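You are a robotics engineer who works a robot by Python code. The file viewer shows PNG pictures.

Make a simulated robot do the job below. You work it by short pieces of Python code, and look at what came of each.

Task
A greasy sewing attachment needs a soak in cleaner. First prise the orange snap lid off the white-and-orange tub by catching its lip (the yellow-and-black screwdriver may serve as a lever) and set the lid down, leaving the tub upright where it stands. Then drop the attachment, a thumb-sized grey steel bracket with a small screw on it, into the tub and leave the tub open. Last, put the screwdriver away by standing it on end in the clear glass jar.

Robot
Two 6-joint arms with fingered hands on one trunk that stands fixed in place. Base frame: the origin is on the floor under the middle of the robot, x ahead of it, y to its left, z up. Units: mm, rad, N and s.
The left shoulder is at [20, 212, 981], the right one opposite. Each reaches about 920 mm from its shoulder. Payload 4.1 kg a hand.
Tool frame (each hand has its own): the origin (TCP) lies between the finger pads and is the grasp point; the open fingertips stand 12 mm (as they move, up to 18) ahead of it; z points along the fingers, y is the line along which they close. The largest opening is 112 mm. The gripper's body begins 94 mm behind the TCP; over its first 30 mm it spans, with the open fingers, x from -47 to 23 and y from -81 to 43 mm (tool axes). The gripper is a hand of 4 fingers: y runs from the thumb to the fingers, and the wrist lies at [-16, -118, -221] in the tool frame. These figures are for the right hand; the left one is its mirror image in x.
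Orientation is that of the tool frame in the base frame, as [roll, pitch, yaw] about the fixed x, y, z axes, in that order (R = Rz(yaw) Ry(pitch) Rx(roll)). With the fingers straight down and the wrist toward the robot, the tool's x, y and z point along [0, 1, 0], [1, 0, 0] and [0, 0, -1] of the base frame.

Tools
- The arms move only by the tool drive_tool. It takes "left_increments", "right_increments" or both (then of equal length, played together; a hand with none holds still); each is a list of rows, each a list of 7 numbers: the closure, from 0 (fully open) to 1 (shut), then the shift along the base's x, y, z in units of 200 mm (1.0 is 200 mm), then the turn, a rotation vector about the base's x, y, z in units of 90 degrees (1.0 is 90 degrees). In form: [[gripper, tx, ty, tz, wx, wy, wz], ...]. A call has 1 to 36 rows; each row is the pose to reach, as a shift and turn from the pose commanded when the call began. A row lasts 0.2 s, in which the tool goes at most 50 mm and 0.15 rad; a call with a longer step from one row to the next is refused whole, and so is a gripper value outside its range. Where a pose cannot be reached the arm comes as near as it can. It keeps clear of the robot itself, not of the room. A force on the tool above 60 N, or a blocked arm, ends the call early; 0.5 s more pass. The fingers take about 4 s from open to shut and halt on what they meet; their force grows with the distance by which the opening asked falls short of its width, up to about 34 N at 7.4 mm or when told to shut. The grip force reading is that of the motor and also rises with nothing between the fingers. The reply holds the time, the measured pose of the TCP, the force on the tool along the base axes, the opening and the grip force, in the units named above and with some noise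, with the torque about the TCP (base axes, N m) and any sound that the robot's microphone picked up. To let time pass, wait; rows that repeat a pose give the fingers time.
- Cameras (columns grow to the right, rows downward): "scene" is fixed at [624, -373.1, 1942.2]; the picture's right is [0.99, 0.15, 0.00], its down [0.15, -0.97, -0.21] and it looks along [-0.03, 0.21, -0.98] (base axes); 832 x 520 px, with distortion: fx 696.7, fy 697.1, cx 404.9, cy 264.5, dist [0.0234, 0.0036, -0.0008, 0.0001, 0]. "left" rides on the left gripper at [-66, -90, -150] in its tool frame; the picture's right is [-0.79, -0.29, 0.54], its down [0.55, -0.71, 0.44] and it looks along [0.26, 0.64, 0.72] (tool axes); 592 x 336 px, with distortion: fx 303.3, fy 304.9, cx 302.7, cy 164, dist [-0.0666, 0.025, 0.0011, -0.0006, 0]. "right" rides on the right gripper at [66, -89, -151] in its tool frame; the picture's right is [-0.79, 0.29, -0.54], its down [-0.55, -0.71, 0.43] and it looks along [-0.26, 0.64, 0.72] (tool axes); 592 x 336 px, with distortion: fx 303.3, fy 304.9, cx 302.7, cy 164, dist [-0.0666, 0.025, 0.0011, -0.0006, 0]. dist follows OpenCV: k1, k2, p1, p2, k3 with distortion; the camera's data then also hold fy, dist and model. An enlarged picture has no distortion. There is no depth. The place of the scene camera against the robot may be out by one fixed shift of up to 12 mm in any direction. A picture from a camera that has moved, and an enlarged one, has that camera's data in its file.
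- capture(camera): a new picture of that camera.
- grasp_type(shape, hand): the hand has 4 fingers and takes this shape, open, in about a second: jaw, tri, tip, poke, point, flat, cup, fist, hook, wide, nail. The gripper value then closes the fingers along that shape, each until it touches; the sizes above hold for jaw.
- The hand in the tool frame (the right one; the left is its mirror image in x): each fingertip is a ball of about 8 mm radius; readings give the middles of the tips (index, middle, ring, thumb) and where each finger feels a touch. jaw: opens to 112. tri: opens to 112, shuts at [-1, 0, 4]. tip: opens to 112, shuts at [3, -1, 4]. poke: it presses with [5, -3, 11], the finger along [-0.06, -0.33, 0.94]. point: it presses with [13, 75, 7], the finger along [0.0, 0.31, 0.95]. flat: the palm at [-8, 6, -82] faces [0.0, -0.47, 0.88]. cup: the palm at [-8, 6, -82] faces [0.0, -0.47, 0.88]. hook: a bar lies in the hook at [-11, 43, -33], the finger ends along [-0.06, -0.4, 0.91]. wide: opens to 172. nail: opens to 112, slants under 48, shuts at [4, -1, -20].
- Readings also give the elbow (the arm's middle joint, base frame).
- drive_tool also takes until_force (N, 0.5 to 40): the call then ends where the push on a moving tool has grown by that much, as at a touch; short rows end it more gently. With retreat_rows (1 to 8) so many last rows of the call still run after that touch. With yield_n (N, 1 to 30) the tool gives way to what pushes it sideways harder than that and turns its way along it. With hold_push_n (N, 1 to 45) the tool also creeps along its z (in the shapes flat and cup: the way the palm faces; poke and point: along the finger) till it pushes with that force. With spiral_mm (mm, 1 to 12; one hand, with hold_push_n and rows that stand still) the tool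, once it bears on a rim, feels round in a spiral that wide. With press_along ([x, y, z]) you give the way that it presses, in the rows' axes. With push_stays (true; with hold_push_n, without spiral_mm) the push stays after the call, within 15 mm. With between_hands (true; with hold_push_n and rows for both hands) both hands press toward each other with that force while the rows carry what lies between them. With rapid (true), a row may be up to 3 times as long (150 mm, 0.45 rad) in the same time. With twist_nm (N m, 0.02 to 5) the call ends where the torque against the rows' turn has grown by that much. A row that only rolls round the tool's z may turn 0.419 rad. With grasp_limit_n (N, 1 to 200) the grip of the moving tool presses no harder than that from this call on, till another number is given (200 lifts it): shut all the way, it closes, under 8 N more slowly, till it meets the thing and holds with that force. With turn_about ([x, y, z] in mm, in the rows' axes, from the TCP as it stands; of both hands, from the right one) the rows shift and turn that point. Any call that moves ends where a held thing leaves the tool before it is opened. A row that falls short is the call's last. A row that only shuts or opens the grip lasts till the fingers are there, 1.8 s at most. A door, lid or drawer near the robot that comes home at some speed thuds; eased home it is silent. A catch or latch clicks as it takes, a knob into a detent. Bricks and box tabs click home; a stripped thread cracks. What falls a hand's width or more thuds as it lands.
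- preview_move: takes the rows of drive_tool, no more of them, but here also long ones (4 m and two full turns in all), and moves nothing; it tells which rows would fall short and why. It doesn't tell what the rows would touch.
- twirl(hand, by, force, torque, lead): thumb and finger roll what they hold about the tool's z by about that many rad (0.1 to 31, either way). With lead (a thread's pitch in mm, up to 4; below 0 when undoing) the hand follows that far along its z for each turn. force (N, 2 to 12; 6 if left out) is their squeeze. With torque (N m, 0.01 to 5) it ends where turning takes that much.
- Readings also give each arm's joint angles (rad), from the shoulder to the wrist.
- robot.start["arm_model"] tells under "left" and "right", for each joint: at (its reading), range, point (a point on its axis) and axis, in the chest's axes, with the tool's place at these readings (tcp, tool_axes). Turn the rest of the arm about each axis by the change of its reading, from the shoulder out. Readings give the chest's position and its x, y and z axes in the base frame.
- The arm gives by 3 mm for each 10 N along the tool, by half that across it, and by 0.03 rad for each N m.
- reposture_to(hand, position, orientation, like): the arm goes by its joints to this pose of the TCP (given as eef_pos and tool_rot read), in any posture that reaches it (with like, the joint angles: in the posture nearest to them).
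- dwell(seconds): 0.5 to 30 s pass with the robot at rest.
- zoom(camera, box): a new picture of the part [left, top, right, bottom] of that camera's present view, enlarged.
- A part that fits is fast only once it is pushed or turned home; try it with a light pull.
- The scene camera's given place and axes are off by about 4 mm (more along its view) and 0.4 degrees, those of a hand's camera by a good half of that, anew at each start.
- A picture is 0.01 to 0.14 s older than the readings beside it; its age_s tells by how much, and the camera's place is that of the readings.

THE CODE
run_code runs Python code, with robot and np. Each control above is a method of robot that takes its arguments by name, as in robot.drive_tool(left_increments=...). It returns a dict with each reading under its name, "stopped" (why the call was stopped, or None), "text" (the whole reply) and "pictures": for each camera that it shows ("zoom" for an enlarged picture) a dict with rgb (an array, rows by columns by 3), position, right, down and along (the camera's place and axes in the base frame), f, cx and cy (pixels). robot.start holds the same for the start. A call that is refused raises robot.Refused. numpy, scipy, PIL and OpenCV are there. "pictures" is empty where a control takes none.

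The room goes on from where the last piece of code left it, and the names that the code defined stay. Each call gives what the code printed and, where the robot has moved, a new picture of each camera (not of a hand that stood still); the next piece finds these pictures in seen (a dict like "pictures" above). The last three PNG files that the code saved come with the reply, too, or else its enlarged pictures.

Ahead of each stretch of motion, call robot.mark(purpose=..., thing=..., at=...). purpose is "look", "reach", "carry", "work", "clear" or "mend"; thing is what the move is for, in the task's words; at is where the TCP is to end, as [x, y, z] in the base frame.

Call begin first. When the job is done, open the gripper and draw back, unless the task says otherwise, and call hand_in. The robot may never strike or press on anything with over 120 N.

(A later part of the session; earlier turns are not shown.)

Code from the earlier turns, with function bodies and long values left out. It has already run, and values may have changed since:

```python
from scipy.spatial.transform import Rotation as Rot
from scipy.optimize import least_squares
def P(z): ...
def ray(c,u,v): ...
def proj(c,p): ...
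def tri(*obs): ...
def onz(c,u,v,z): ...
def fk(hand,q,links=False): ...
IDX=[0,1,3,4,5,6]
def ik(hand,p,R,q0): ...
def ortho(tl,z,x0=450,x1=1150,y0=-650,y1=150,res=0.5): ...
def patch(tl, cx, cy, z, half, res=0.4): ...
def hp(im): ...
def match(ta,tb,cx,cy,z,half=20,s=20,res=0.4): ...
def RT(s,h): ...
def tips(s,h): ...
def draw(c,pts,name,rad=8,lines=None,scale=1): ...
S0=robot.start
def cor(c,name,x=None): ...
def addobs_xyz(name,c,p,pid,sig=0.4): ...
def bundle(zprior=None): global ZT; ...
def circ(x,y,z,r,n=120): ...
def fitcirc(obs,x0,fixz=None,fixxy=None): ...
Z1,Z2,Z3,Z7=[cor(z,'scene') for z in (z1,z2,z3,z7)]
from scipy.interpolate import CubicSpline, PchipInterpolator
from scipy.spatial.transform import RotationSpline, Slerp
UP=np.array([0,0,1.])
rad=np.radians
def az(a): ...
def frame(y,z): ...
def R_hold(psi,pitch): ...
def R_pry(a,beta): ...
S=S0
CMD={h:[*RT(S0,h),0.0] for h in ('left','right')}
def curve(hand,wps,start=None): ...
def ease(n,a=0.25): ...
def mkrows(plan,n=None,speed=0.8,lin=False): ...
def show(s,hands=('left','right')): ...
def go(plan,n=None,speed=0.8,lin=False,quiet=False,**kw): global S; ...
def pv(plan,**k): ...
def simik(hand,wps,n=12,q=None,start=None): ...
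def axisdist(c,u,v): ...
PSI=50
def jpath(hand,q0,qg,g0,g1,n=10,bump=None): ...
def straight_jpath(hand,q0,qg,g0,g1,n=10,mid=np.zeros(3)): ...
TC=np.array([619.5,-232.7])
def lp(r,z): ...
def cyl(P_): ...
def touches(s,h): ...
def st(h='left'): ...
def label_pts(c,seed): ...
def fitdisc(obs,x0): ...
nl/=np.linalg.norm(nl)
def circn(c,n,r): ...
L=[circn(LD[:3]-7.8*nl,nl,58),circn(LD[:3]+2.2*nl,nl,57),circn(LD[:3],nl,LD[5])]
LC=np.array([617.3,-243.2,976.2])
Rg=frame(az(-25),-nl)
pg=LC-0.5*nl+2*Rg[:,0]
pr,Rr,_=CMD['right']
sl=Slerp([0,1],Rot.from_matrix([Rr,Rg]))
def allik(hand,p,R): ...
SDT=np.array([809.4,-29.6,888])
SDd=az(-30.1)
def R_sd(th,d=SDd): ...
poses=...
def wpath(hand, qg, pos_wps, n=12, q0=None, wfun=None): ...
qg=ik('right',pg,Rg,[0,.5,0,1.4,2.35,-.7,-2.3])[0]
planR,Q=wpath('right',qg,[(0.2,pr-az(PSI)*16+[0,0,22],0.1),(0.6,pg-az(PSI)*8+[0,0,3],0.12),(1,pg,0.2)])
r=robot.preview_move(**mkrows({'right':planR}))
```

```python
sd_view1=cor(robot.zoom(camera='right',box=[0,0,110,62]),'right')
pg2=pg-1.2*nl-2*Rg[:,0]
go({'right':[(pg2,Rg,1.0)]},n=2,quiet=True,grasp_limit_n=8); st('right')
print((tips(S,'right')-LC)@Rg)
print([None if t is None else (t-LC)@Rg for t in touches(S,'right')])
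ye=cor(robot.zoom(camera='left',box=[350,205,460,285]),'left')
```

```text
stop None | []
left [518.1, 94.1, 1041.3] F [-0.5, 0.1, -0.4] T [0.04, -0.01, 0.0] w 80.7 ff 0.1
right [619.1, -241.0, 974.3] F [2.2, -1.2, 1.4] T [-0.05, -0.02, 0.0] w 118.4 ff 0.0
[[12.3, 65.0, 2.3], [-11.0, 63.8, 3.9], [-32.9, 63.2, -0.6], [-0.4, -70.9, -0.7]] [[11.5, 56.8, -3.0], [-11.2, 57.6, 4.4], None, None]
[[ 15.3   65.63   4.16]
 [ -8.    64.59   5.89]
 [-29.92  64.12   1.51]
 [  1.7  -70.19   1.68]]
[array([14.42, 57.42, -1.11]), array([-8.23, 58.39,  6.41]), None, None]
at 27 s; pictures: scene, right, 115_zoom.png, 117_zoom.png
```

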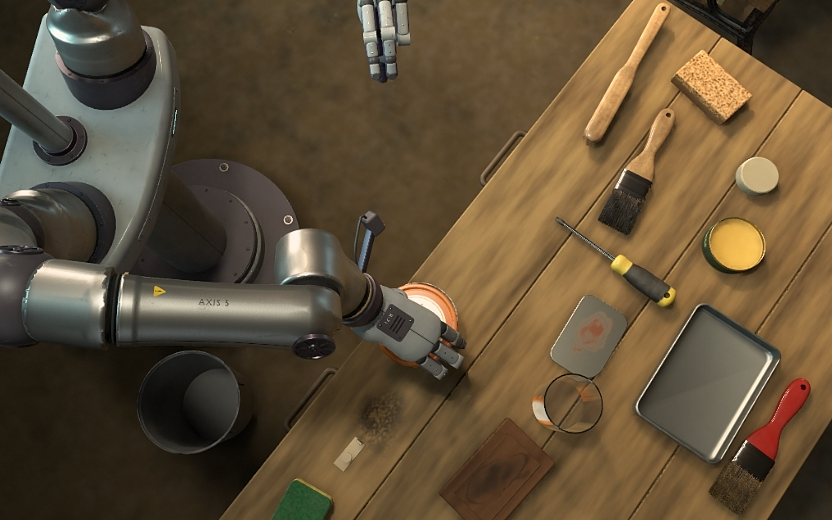

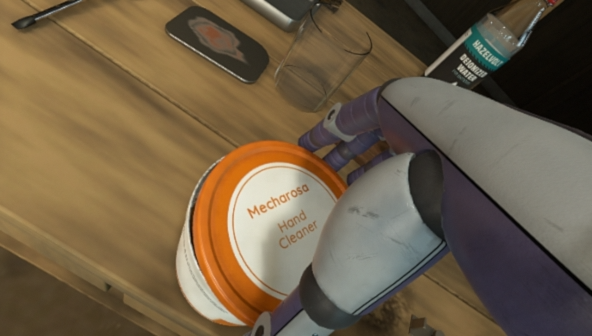

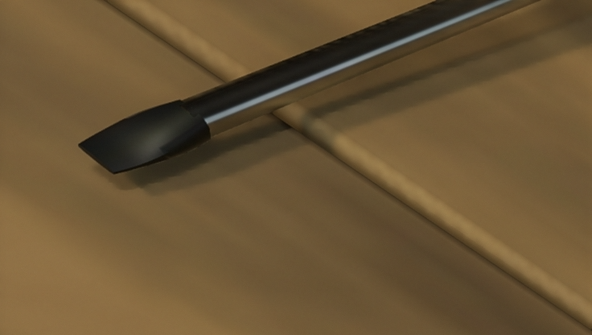

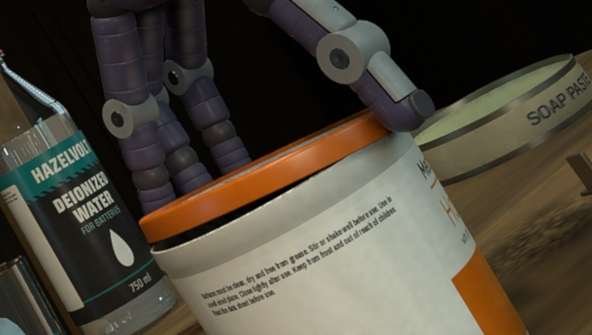

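```python
S=robot.dwell(seconds=0.5); st('right')
print((tips(S,'right')-LC)@Rg)
print([None if t is None else (t-LC)@Rg for t in touches(S,'right')])
ye=cor(robot.zoom(camera='left',box=[350,205,460,285]),'left')
```

```text
stop None | []
left [518.0, 94.2, 1041.4] F [-0.7, 0.4, 0.0] T [-0.01, 0.03, 0.01] w 80.7 ff 0.1
right [618.4, -241.8, 974.2] F [0.2, 0.2, 2.9] T [0.0, -0.02, 0.0] w 111.4 ff 7.6
[[11.8, 65.9, 3.2], [-11.7, 63.2, 3.8], [-34.7, 57.9, 0.4], [0.5, -65.2, 0.5]] [[11.4, 58.3, -1.8], [-11.0, 56.6, 4.0], None, [-0.3, -57.5, -1.6]]
[[ 13.71  66.23   5.5 ]
 [ -9.8   63.66   6.15]
 [-32.84  58.5    2.8 ]
 [  1.68 -64.79   2.47]]
[array([13.26, 58.65,  0.48]), array([-9.14, 57.06,  6.33]), None, array([  0.92, -57.08,   0.39])]
at 27 s; pictures: scene, right, 120_zoom.png
```

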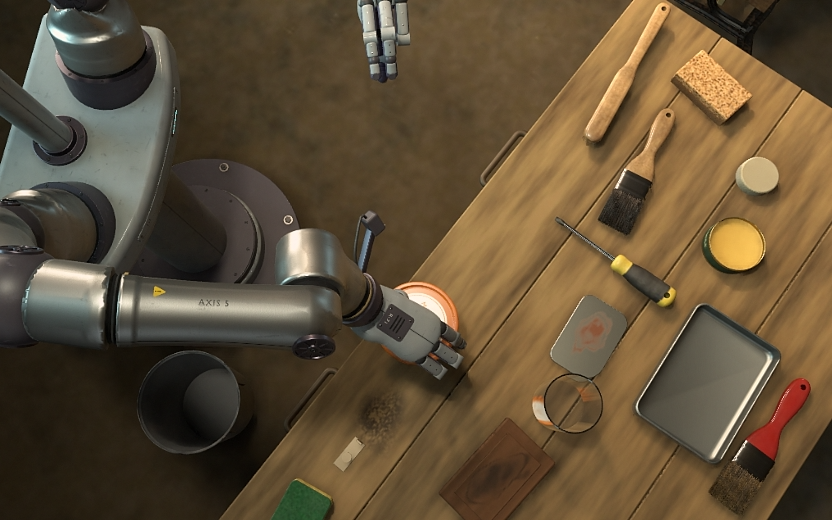

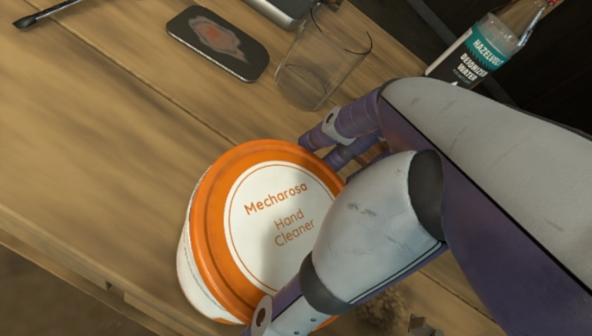

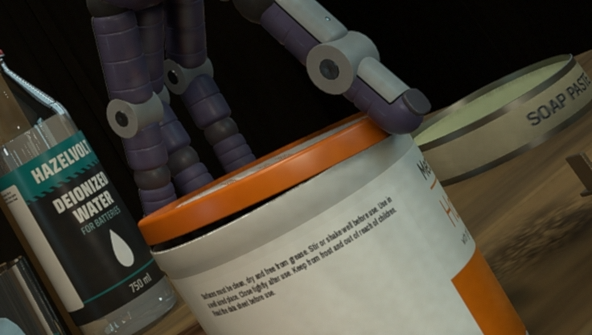

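```python
Rd=frame(az(-20),-UP); PD=np.array([716,-133,0.])
CMD['right'][0]=np.array(S['right_eef_pos'])
robot.mark(purpose='carry',thing='orange snap lid',at=[716,-133,894])
p0=CMD['right'][0]
plan=[(p0+[0,0,26],Rg,1),(np.array([668,-187,1004.]),frame(az(-22),-UP),1),(PD+[-2,-2,985],Rd,1),(PD+[0,0,912],Rd,1)]
r=robot.preview_move(**mkrows({'right':plan},n=16)); print(r['text'][:100])
if r['text'].startswith('every row'):
    go({'right':plan},n=16,quiet=True); st('right')
    ye=cor(robot.zoom(camera='left',box=[270,200,480,335]),'left')
```

```text
every row is in reach
right fingertips at the last pose, as now bent (base frame): [[782.0, -145.0, 
stop None | []
left [518.1, 94.2, 1041.3] F [0.2, 0.6, 0.0] T [0.0, 0.0, 0.02] w 80.7 ff 0.0
right [716.1, -134.3, 913.2] F [-1.2, -0.2, -0.2] T [-0.02, -0.01, 0.0] w 110.7 ff 8.0
[[12.5, 64.6, 3.1], [-10.2, 62.0, 3.5], [-34.7, 57.9, 0.4], [0.5, -65.2, 0.5]] [[11.3, 57.8, 0.0], [-10.5, 56.4, 3.1], None, [-0.8, -59.1, -0.3]]
at 31 s; pictures: scene, right, 124_zoom.png
```

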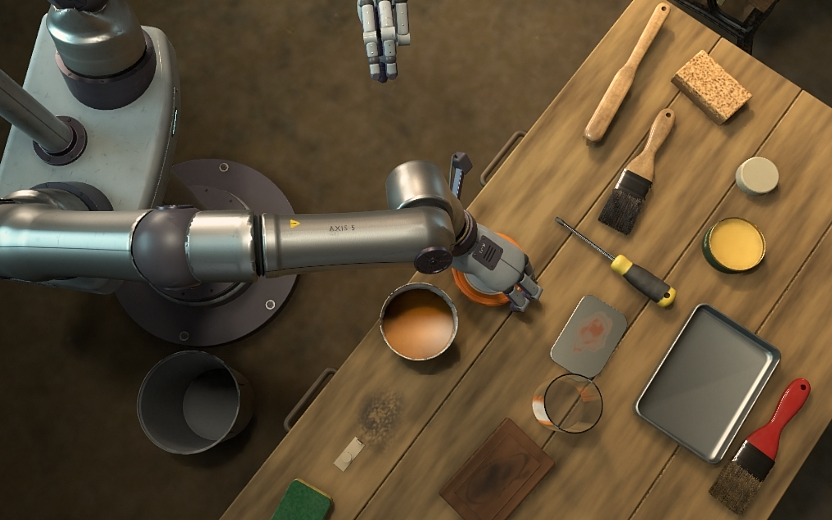

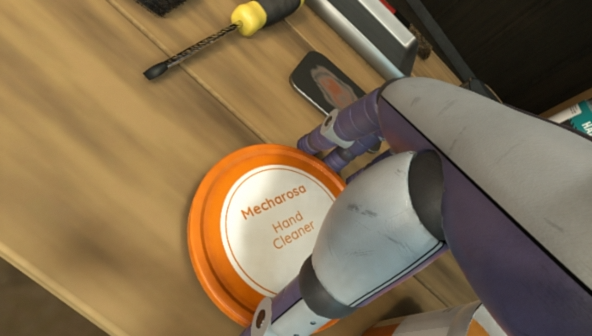

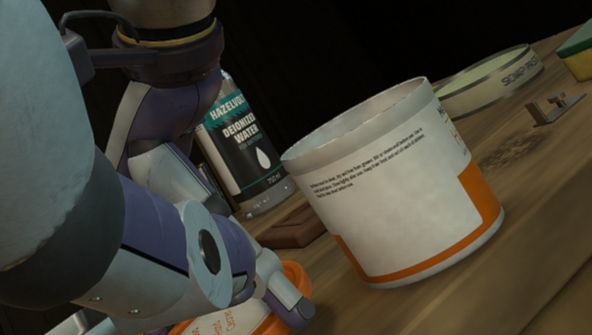

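```python
sd_view2=cor(robot.zoom(camera='right',box=[135,0,305,96]),'right')
go({'right':[(PD+[0,0,886],Rd,1)]},n=8,lin=True,quiet=True,until_force=2.5); st('right')
print(tips(S,'right'),touches(S,'right'))
if S['stopped']:
    robot.mark(purpose='clear',thing='orange snap lid',at=[716,-133,1010])
    go({'right':[(CMD['right'][0]+[0,0,1],Rd,0.22)]},n=4,quiet=True); st('right')
sd_view3=cor(robot.zoom(camera='right',box=[135,0,305,96]),'right')
```

```text
stop stopped in row 8 (right hand): the force on the tool changed by as much as was asked; the commanded pose now lies on the row's line, as far along as the tool got | ["stopped in row 8 (right hand): the force on the tool changed by as much as was asked; the commanded pose now lies on the row's line, as far along as the tool got"]
left [518.1, 94.2, 1041.4] F [-0.6, -0.1, 0.5] T [0.02, -0.01, 0.04] w 80.7 ff 0.0
right [715.9, -132.6, 891.0] F [0.3, 0.1, 1.0] T [0.02, -0.04, 0.02] w 110.7 ff 8.3
[[12.5, 64.6, 3.1], [-10.2, 62.0, 3.5], [-34.7, 57.9, 0.4], [0.5, -65.2, 0.5]] [[11.7, 56.7, -1.0], [-11.1, 58.1, 5.3], None, [0.8, -58.6, -0.1]]
[[ 780.94 -142.61  888.08]
 [ 770.84 -163.1   887.65]
 [ 758.72 -184.79  890.72]
 [ 654.69 -110.15  890.33]] [array([ 773.22, -140.7 ,  892.16]), array([ 766.87, -162.63,  885.84]), None, array([ 661.  , -112.09,  890.95])]
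stop None | []
left [518.1, 94.1, 1041.3] F [0.3, 0.3, -0.3] T [-0.01, -0.03, 0.0] w 80.7 ff 0.0
right [716.1, -134.7, 892.1] F [1.0, 0.3, -0.5] T [0.0, 0.02, 0.02] w 120.4 ff 0.1
[[13.2, 71.0, 0.2], [-10.5, 68.1, 1.5], [-33.7, 63.9, -1.0], [-0.4, -69.9, -1.1]] None
at 35 s; pictures: scene, right, 126_zoom.png, 129_zoom.png
```

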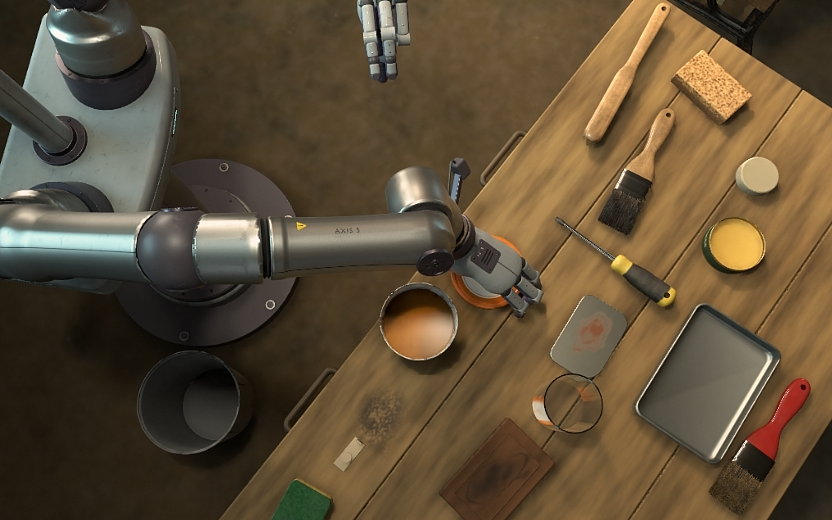

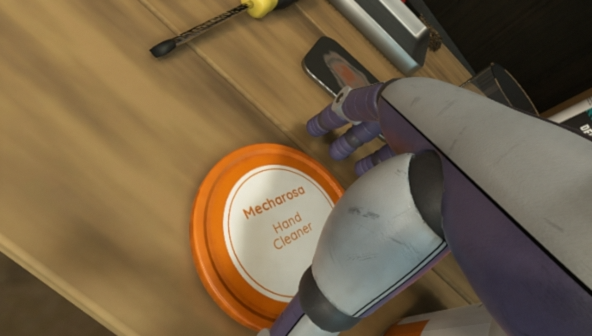

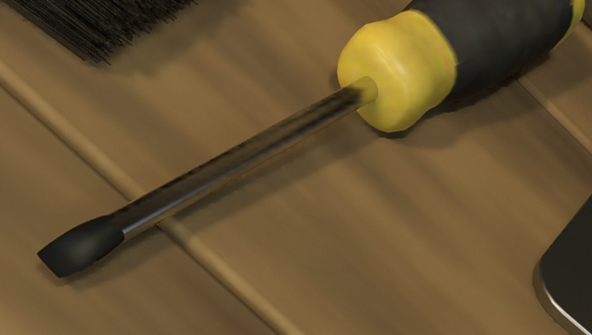

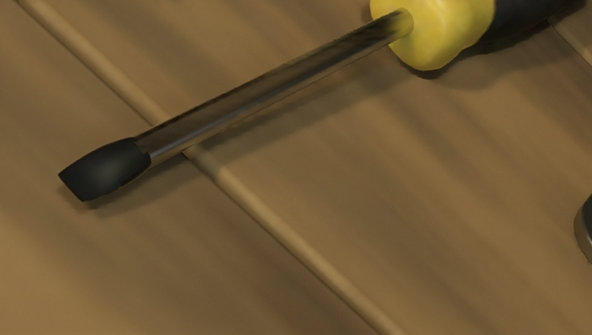

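```python
go({'right':[(PD+[0,0,945],Rd,0.26)]},n=4,quiet=True)
BR=np.array([548.8,-430.4,882]); Rb=frame(az(-31.7),-UP)
robot.mark(purpose='reach',thing='sewing attachment (grey steel bracket)',at=[547,-434,875])
S=robot.grasp_type(shape='nail',hand='right'); CMD['right'][2]=0; st('right')
pb=BR-4*Rb[:,0]
plan=[(np.array([708,-148,995.]),Rd,0.1),(np.array([630,-270,1012.]),frame(az(-26),-UP),0.4),(pb+[8,25,105],Rb,0.65),(pb+[0,0,35],Rb,0.72)]
r=robot.preview_move(**mkrows({'right':plan},n=18)); print(r['text'][:100])
if r['text'].startswith('every row'):
    go({'right':plan},n=18,quiet=True); st('right')
    print(tips(S,'right'))
    ye=cor(robot.zoom(camera='left',box=[420,185,510,260]),'left')
    yd=cor(robot.zoom(camera='right',box=[220,130,380,300]),'right')
```

```text
stop None | []
left [518.1, 94.1, 1041.3] F [-0.5, -0.3, 0.6] T [-0.02, 0.01, 0.0] w 80.7 ff 0.1
right [716.6, -134.3, 946.6] F [-0.1, 0.2, 0.4] T [0.05, -0.01, 0.01] w 107.6 ff 0.0
[[12.2, 63.3, 4.4], [-11.1, -14.0, -31.8], [-27.5, -19.6, -42.9], [0.8, -64.4, 1.2]] None
every row is in reach
right fingertips at the last pose, as now bent (base frame): [[606.0, -458.0, 
stop None | []
left [518.1, 94.1, 1041.4] F [-0.5, -0.6, -0.1] T [0.05, -0.02, 0.0] w 80.7 ff 0.0
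right [545.1, -437.1, 915.7] F [0.0, 0.1, -1.0] T [-0.02, 0.02, 0.02] w 32.7 ff 0.1
[[8.6, 23.3, -20.5], [-11.3, -15.8, -35.1], [-27.1, -20.6, -44.4], [0.7, -24.8, -20.6]] None
[[ 569.47 -442.03  936.17]
 [ 525.75 -438.5   950.81]
 [ 513.39 -449.45  960.11]
 [ 524.36 -423.54  936.34]]
at 41 s; pictures: scene, right, 135_zoom.png, 136_zoom.png
```

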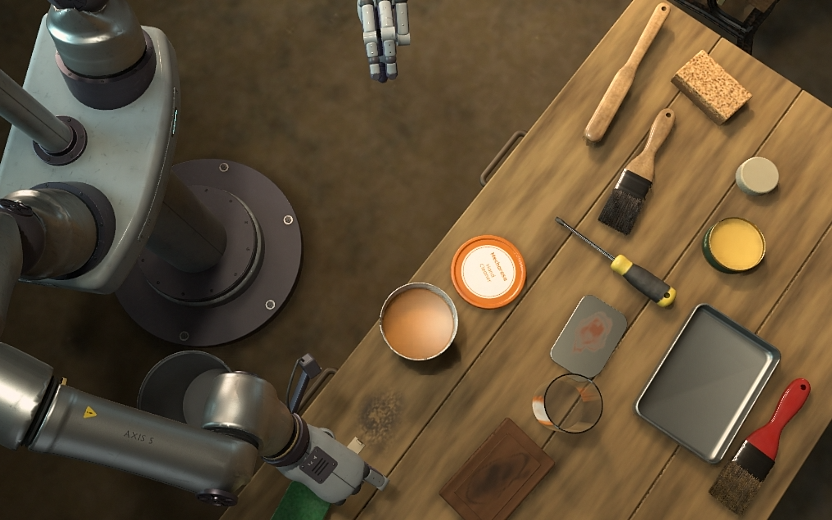

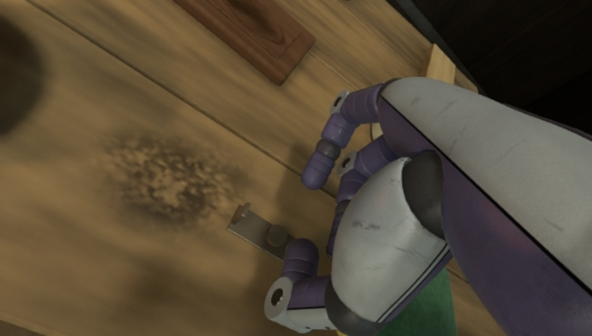

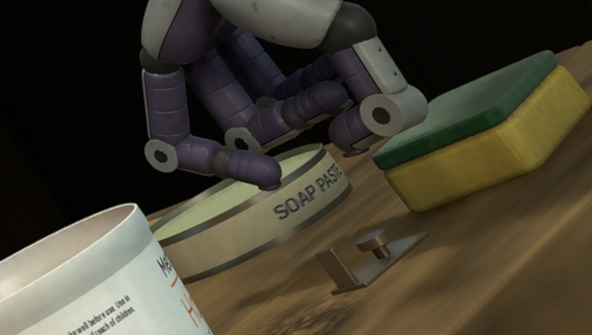

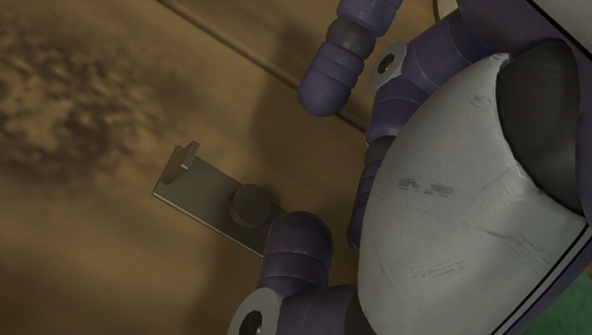

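```python
print(tri((Z3,390,210),(yd,153,194)),tri((Z3,339,329),(yd,249,202)),tri((Z3,339,329),(yd,249,202),(ye,370,236)))
print(onz(yd,153,194,882.5),onz(yd,255,254,882.5),onz(yd,249,202,892))
B=np.array([onz(Z3,*a,882.5) for a in [(390,210),(262,363),(319,414),(447,261),(390,210)]]);print(B[:4].mean(0))
draw(yd,tips(S,'right'),'a.png',lines=[B],scale=2)
```

```text
(array([ 553.31, -404.93,  882.61]), [0.6, 0.6]) (array([ 546.66, -434.9 ,  891.96]), [1.2, 1.2]) (array([ 546.66, -434.52,  893.37]), [1.3, 1.2, 0.3])
[ 553.74 -404.58  882.5 ] [ 532.09 -439.3   882.5 ] [ 547.65 -434.17  892.  ]
[ 548.17 -431.34  882.5 ]
at 41 s; pictures: a.png
```

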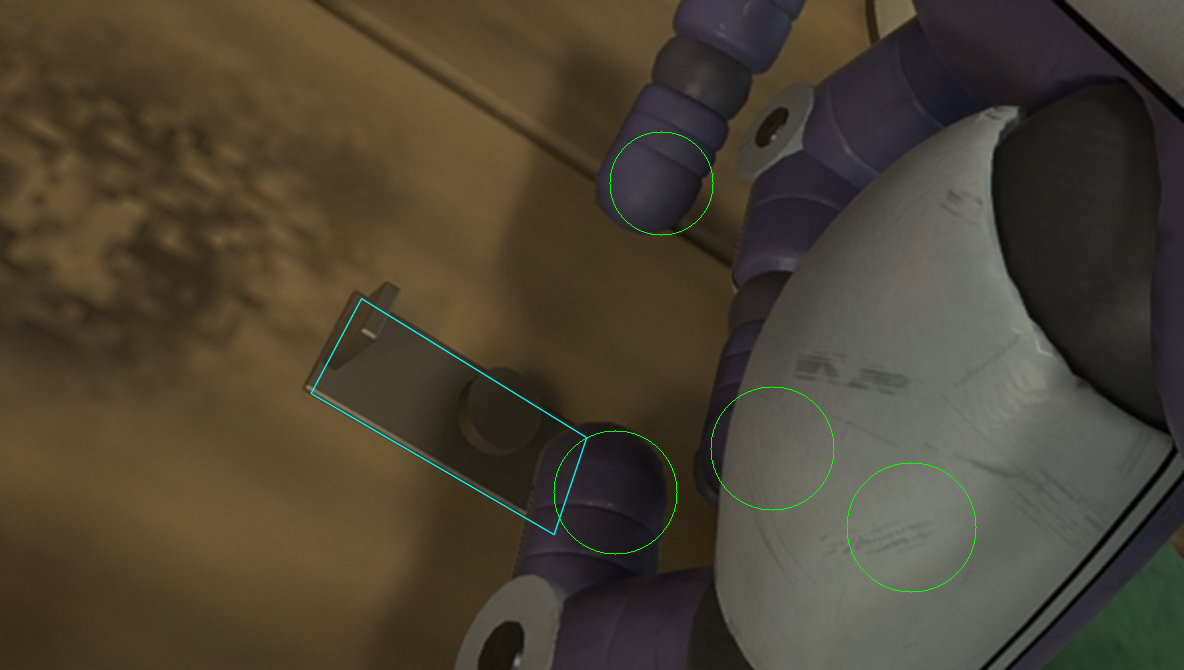

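```python
def sync(h='right'): CMD[h][0],CMD[h][1]=RT(S,h)
sync()
Rb=frame(az(-35),-UP)
pb=np.array([547.4,-433.8,0])-Rb@[4.6,-0.7,0]
go({'right':[(pb+[0,0,879],Rb,0.72)]},n=5,quiet=True); st('right')
print(tips(S,'right')[[0,3]].mean(0))
if not S['stopped'] and not S.get('right_touch'):
    sync()
    go({'right':[(pb+[0,0,864],Rb,0.72)]},n=7,lin=True,quiet=True,until_force=3); st('right')
    print(tips(S,'right')[[0,3]],touches(S,'right'))
ye=cor(robot.zoom(camera='left',box=[430,195,510,260]),'left')
yd=cor(robot.zoom(camera='right',box=[220,130,380,300]),'right')
```

```text
stop None | []
left [518.1, 94.2, 1041.4] F [0.5, 0.3, -0.1] T [0.0, -0.06, -0.01] w 80.7 ff 0.0
right [546.1, -437.4, 879.5] F [0.3, -0.2, 0.1] T [0.02, 0.0, -0.02] w 31.3 ff 0.1
[[8.8, 23.0, -19.3], [-11.0, -15.3, -34.6], [-28.2, -22.7, -45.1], [0.7, -24.8, -20.6]] None
[ 548.06 -433.03  899.46]
stop stopped in row 7 (right hand): the force on the tool changed by as much as was asked; the commanded pose now lies on the row's line, as far along as the tool got | ["stopped in row 7 (right hand): the force on the tool changed by as much as was asked; the commanded pose now lies on the row's line, as far along as the tool got"]
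left [518.0, 94.1, 1041.4] F [0.7, 0.5, 0.1] T [0.02, -0.01, -0.02] w 80.7 ff 0.1
right [547.3, -437.7, 870.1] F [-0.1, 0.1, 0.5] T [0.01, -0.04, 0.0] w 31.3 ff 0.0
[[9.2, 21.8, -19.2], [-11.0, -15.3, -34.6], [-28.2, -22.7, -45.1], [0.9, -24.1, -19.5]] [[12.8, 19.9, -11.7], None, None, None]
[[ 570.35 -442.69  889.39]
 [ 528.07 -423.    889.49]] [array([ 570.9 , -438.68,  881.88]), None, None, None]
at 44 s; pictures: scene, right, 140_zoom.png, 141_zoom.png
```

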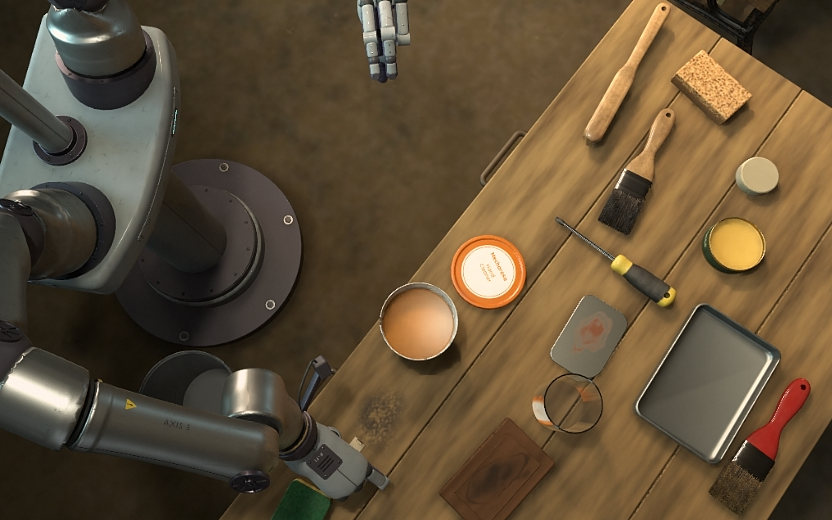

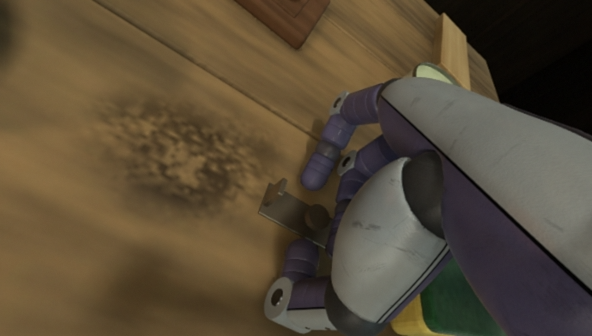

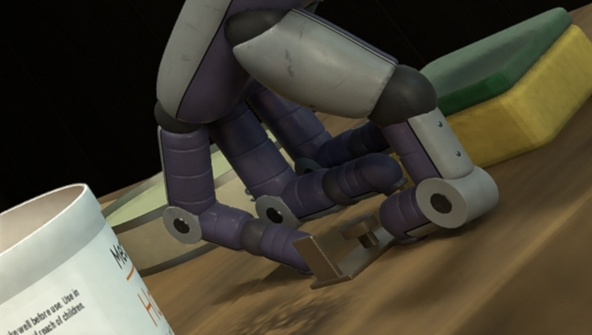

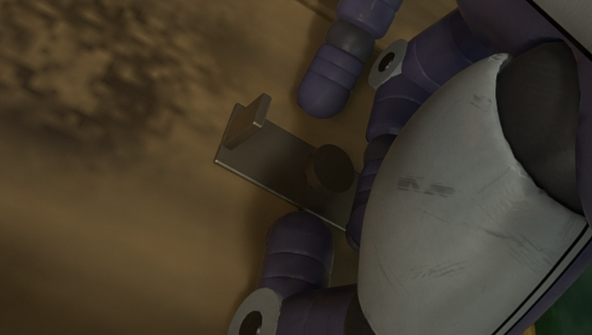

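```python
sync()
go({'right':[(CMD['right'][0]+[-1.2,-1.0,0],CMD['right'][1],1.0)]},n=1,lin=True,quiet=True,grasp_limit_n=6,hold_push_n=3) if False else None
rows=[[1,-1.2/200,-1.0/200,0,0,0,0]]*8
S=robot.drive_tool(right_increments=rows,grasp_limit_n=6,hold_push_n=3); sync(); CMD['right'][2]=1; st('right')
print(tips(S,'right')[[0,3]],touches(S,'right'))
ye=cor(robot.zoom(camera='left',box=[440,205,510,255]),'left')
yd=cor(robot.zoom(camera='right',box=[220,130,380,300]),'right')
```

```text
stop None | []
left [518.0, 94.2, 1041.4] F [0.3, 0.3, 0.1] T [0.0, -0.01, 0.0] w 80.7 ff 0.0
right [547.9, -438.3, 870.5] F [-0.4, -0.2, 4.6] T [-0.02, -0.04, -0.03] w 9.0 ff 5.8
[[8.3, 10.9, -18.6], [-11.0, -19.9, -48.9], [-27.5, -24.7, -59.1], [0.2, -14.7, -21.0]] [[3.9, 8.0, -12.3], None, None, [-1.2, -9.3, -18.6]]
[[ 561.49 -437.72  889.17]
 [ 535.89 -429.59  891.4 ]] [array([ 556.62, -439.67,  882.85]), None, None, array([ 539.51, -433.85,  889.04])]
at 47 s; pictures: scene, right, 144_zoom.png, 145_zoom.png
```

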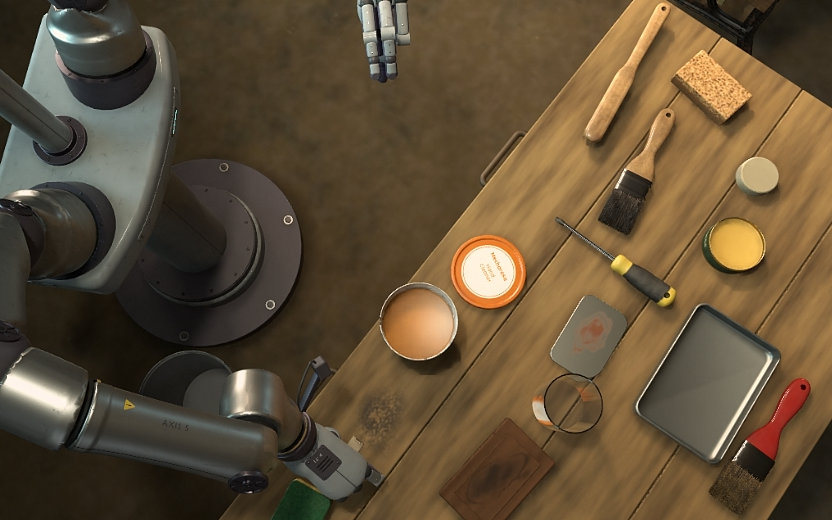

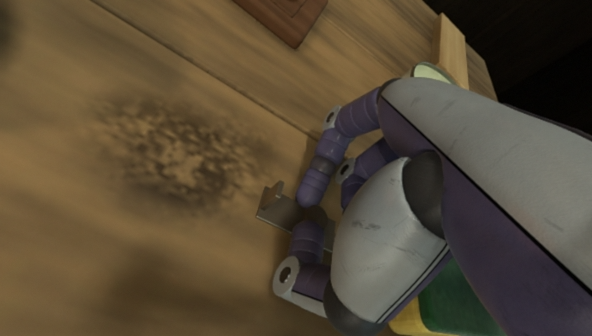

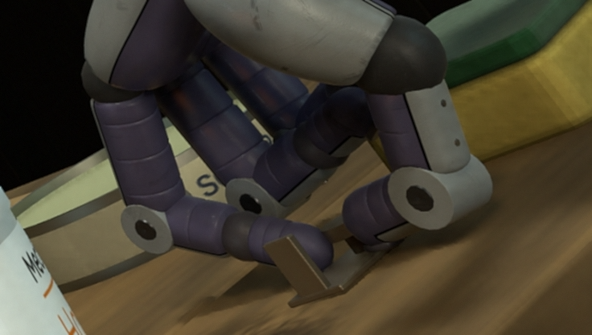

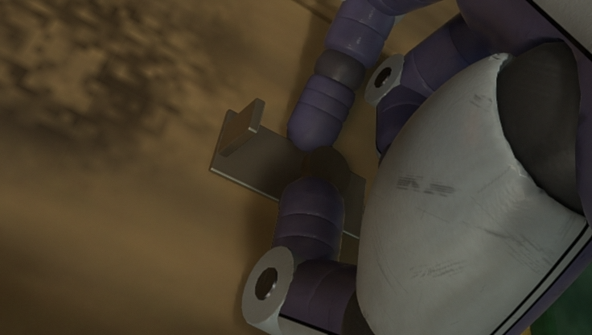

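```python
robot.mark(purpose='carry',thing='sewing attachment (grey steel bracket)',at=[620,-234,965])
p0,R0,_=CMD['right']
go({'right':[(p0+[0,0,32],R0,1)]},n=4,lin=True,quiet=True); st('right')
ye=cor(robot.zoom(camera='left',box=[425,185,505,245]),'left')
yd=cor(robot.zoom(camera='right',box=[220,130,380,300]),'right')
yc=cor(robot.zoom(camera='scene',box=[350,260,490,380]),'scene')
```

```text
stop stopped in row 4 (right hand): the held thing left the tool; the commanded pose is now the measured one | ['stopped in row 4 (right hand): the held thing left the tool; the commanded pose is now the measured one']
left [518.1, 94.1, 1041.3] F [-0.1, 0.4, -0.7] T [0.0, 0.0, -0.02] w 80.7 ff 0.1
right [545.0, -437.1, 899.4] F [-0.5, -0.2, -1.5] T [0.02, 0.01, 0.0] w 1.0 ff 0.1
[[7.9, 5.0, -19.9], [-10.9, -16.3, -37.3], [-26.4, -22.6, -47.1], [1.1, -10.4, -21.1]] None
at 48 s; pictures: scene, right, 148_zoom.png, 149_zoom.png, 150_zoom.png
```

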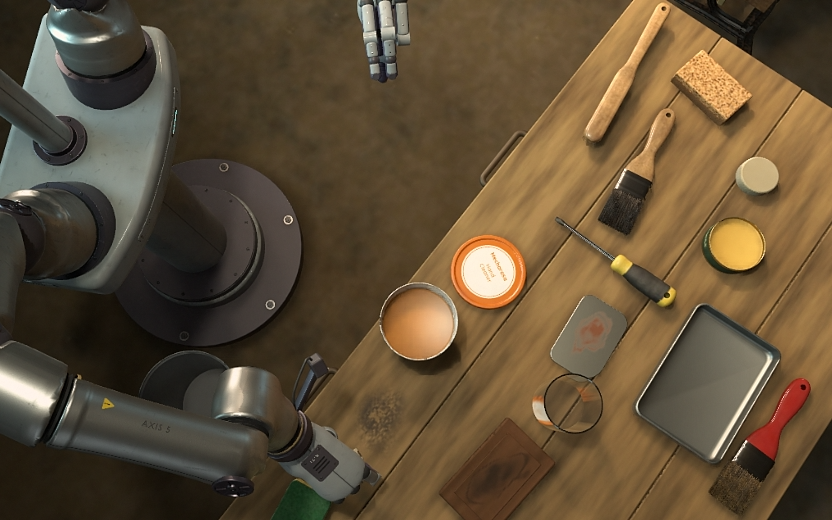

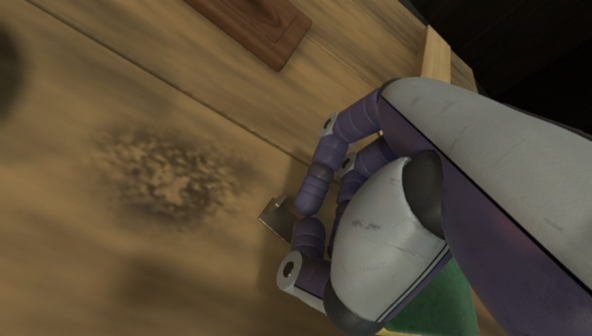

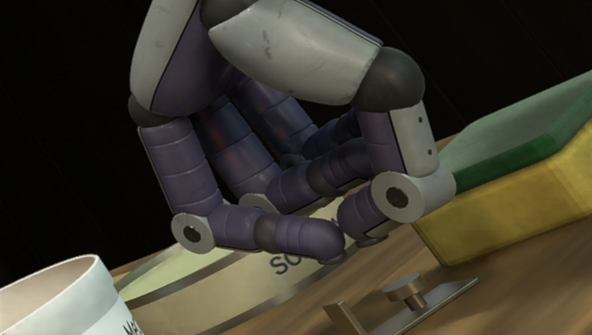

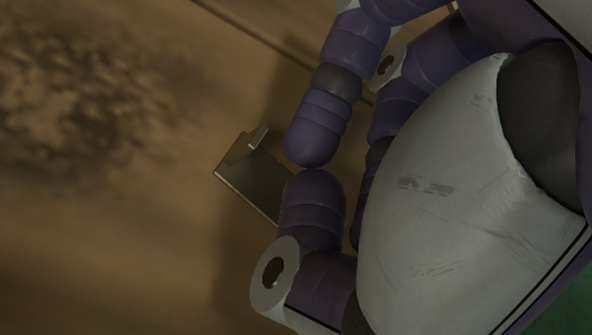

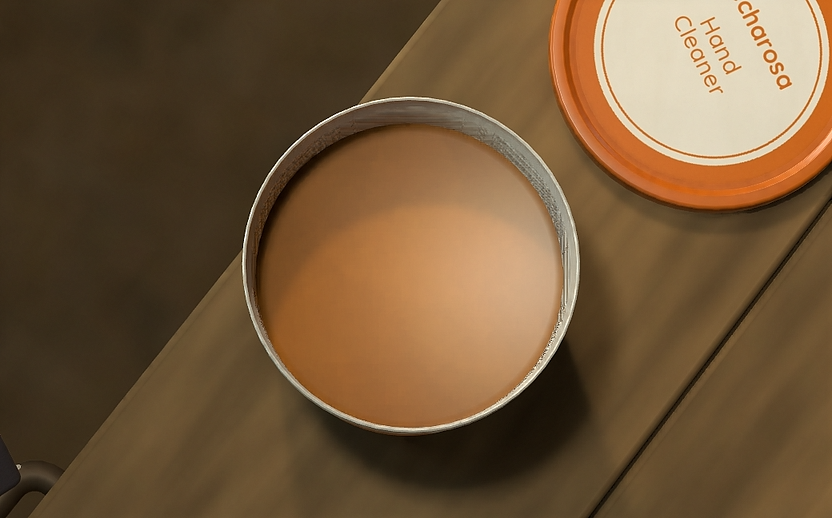

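```python
p,R=RT(S,'right'); T=tips(S,'right')
offs=[onz(yd,311,142,T[0][2])-T[0],onz(yd,313,199,T[3][2])-T[3]];print([o@R for o in offs])
c1=onz(yd,213,172,883);c2=onz(yd,245,132,883);c3=onz(yd,280,226,883)
u=(c1-c3)/np.linalg.norm(c1-c3);print(c1,c2,c3,np.degrees(np.arctan2(u[1],u[0])),np.linalg.norm(c2-c1))
kn=(c1+c2)/2-u*29.3;print(kn,kn-np.mean(offs,0))
ye=cor(robot.zoom(camera='left',box=[445,205,505,250]),'left')
draw(yd,T,'a.png',lines=[circ(*kn[:2],892,6.5)],scale=2);draw(ye,T,'b.png',lines=[circ(*kn[:2],892,6.5)],scale=2)
```

```text
[array([-0.1 ,  1.68,  0.01]), array([1.21, 0.76, 0.  ])]
[ 558.49 -421.41  883.  ] [ 571.76 -436.15  883.  ] [ 538.8  -442.19  883.  ] 46.540035343491105 19.832561192824087
[ 544.97 -450.05  883.  ] [ 543.66 -449.8   883.  ]
at 48 s; pictures: a.png, b.png
```

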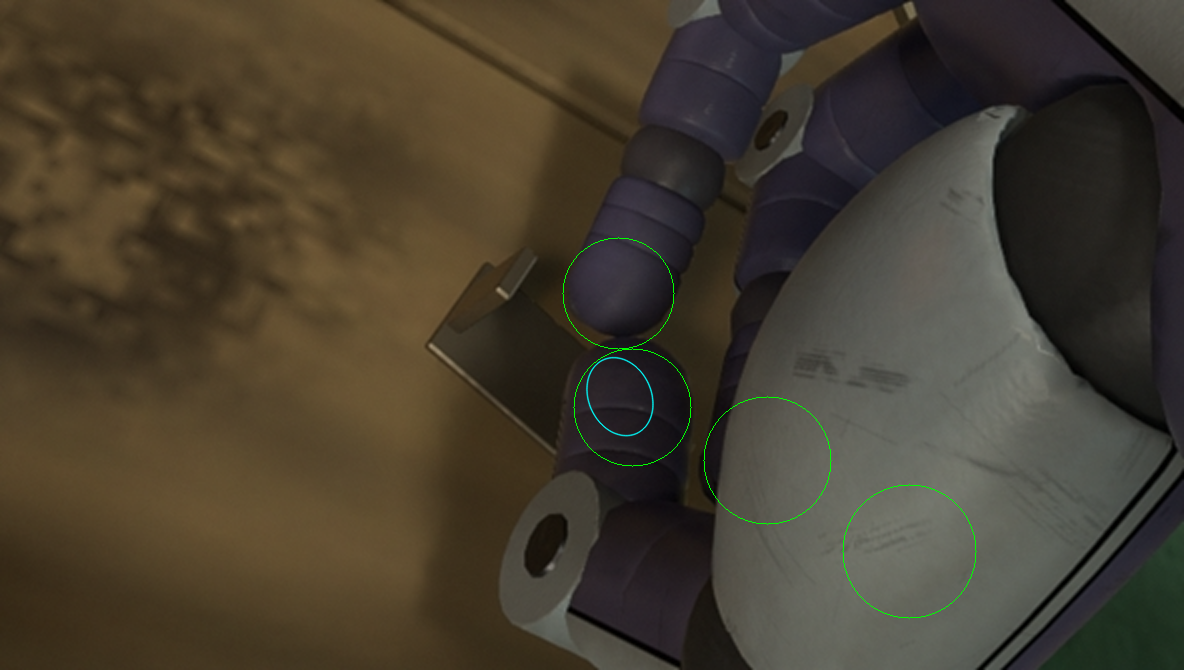

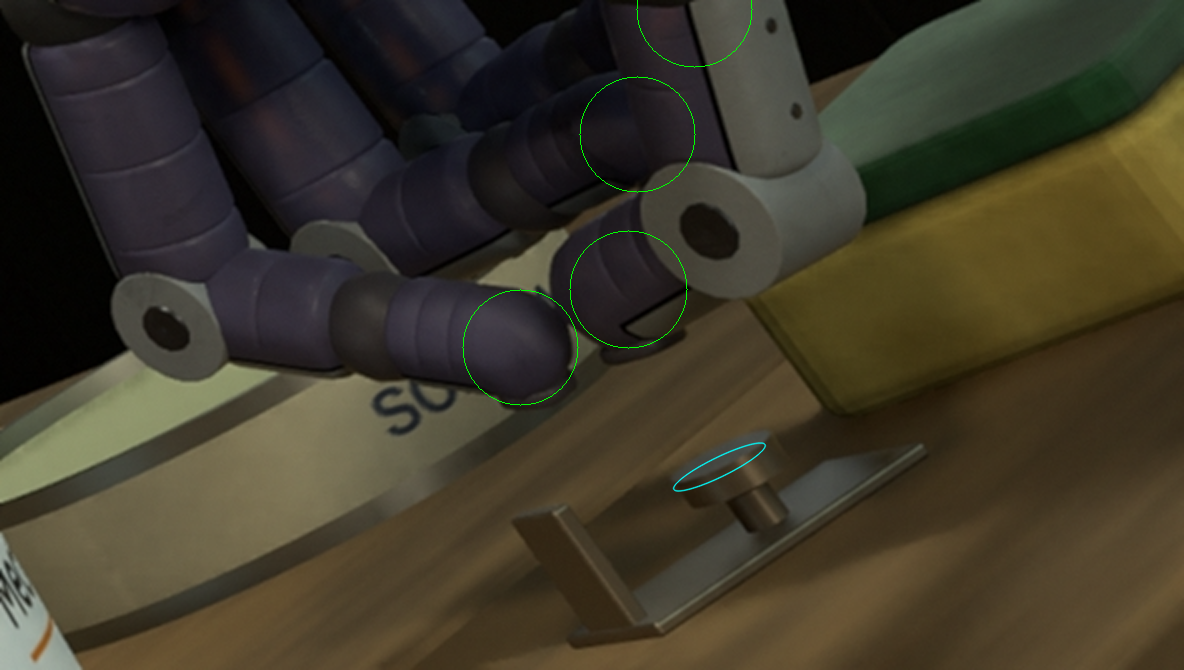

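```python
def on_toolx(c,u,v,x):
    o,d=ray(c,u,v); t=(x-(o-p)@R[:,0])/(d@R[:,0]); return (o+t*d-p)@R
print(on_toolx(ye,165/2,328/2,20),on_toolx(ye,343/2,265/2,-2),on_toolx(ye,440/2,160/2,-22),on_toolx(ye,710/2,232/2,10))
Zs=cor(S0['pictures']['scene'],'scene');Zr=cor(S0['pictures']['right'],'right')
zs=cor(robot.zoom(camera='scene',box=[260,420,400,520]),'scene')
print(tri((Zs,297,481),(Zr,265,184)),tri((Zs,331,498),(Zr,299,206)))
print(onz(ye,843/2,414/2,882))
```

```text
[ 20.    48.17 -40.52] [ -2.    34.73 -36.09] [-22.    27.75 -41.42] [ 10.   -36.76 -26.63]
(array([ 494.24, -466.6 ,  981.81]), [3.3, 3.3]) (array([ 509.62, -520.15,  949.77]), [42.7, 42.7])
[ 536.01 -499.83  882.  ]
at 48 s; pictures: 153_zoom.png
```

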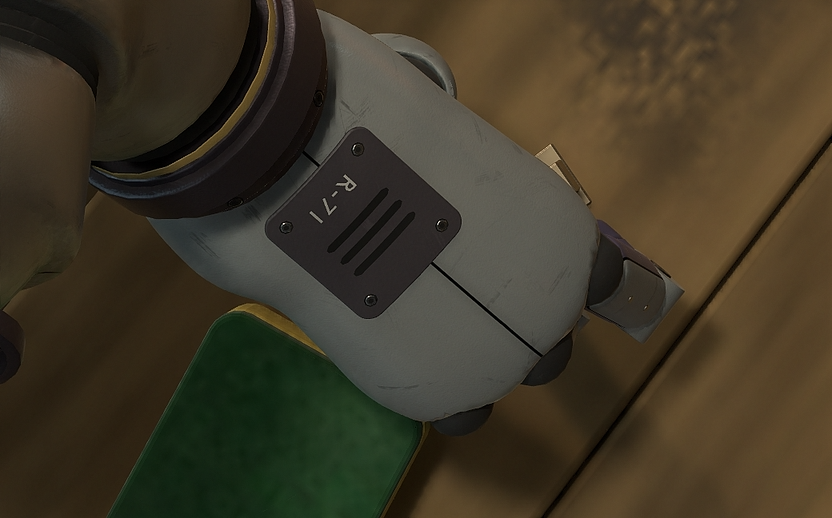

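```python
KN=np.array([544.0,-450.0,0]); PC=np.array([4.5,-1.5,-20.0])
Rb=frame(az(-42),-UP)@Rot.from_rotvec(-rad(15)*np.array([0.25,0.968,0])).as_matrix()
print(Rb,Rb@([-31,26,-41]-PC))
robot.mark(purpose='mend',thing='sewing attachment (grey steel bracket)',at=(KN+[0,0,890]-Rb@PC).tolist())
sync(); CMD['right'][2]=0.74
plan=[(KN+[0,0,910]-Rb@PC,Rb,0.72),(KN+[0,0,897]-Rb@PC,Rb,0.72)]
r=robot.preview_move(**mkrows({'right':plan},n=9)); print(r['text'][:100])
if r['text'].startswith('every row') and (Rb@([-31,26,-41]-PC))[2]>25:
    go({'right':plan},n=9,quiet=True); st('right'); T=tips(S,'right');print(T[[0,3]],T[[0,3]].mean(0))
    ye=cor(robot.zoom(camera='left',box=[445,205,505,250]),'left')
    yd=cor(robot.zoom(camera='right',box=[245,155,365,275]),'right')
    draw(yd,T,'a.png',lines=[circ(*KN[:2],892.5,6.5)],scale=2);draw(ye,T,'b.png',lines=[circ(*KN[:2],892.5,6.5)],scale=2)
```

```text
[[ 0.65  0.75 -0.12]
 [ 0.71 -0.66 -0.23]
 [-0.25  0.06 -0.97]] [ -0.16 -38.72  30.96]
every row is in reach
right fingertips at the last pose, as now bent (base frame): [[551.0, -453.0, 
stop None | []
left [518.1, 94.1, 1041.3] F [0.0, 0.3, 0.2] T [-0.01, 0.01, 0.01] w 80.7 ff 0.1
right [540.7, -459.9, 879.2] F [-0.1, -0.3, -0.8] T [-0.05, 0.0, -0.01] w 30.5 ff 0.1
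[[9.0, 22.4, -19.4], [-10.7, -16.0, -35.1], [-27.6, -21.6, -44.7], [1.0, -24.8, -20.3]] None
[[ 565.66 -463.86  897.1 ]
 [ 525.29 -438.12  896.98]] [ 545.48 -450.99  897.04]
at 50 s; pictures: scene, right, a.png, b.png
```

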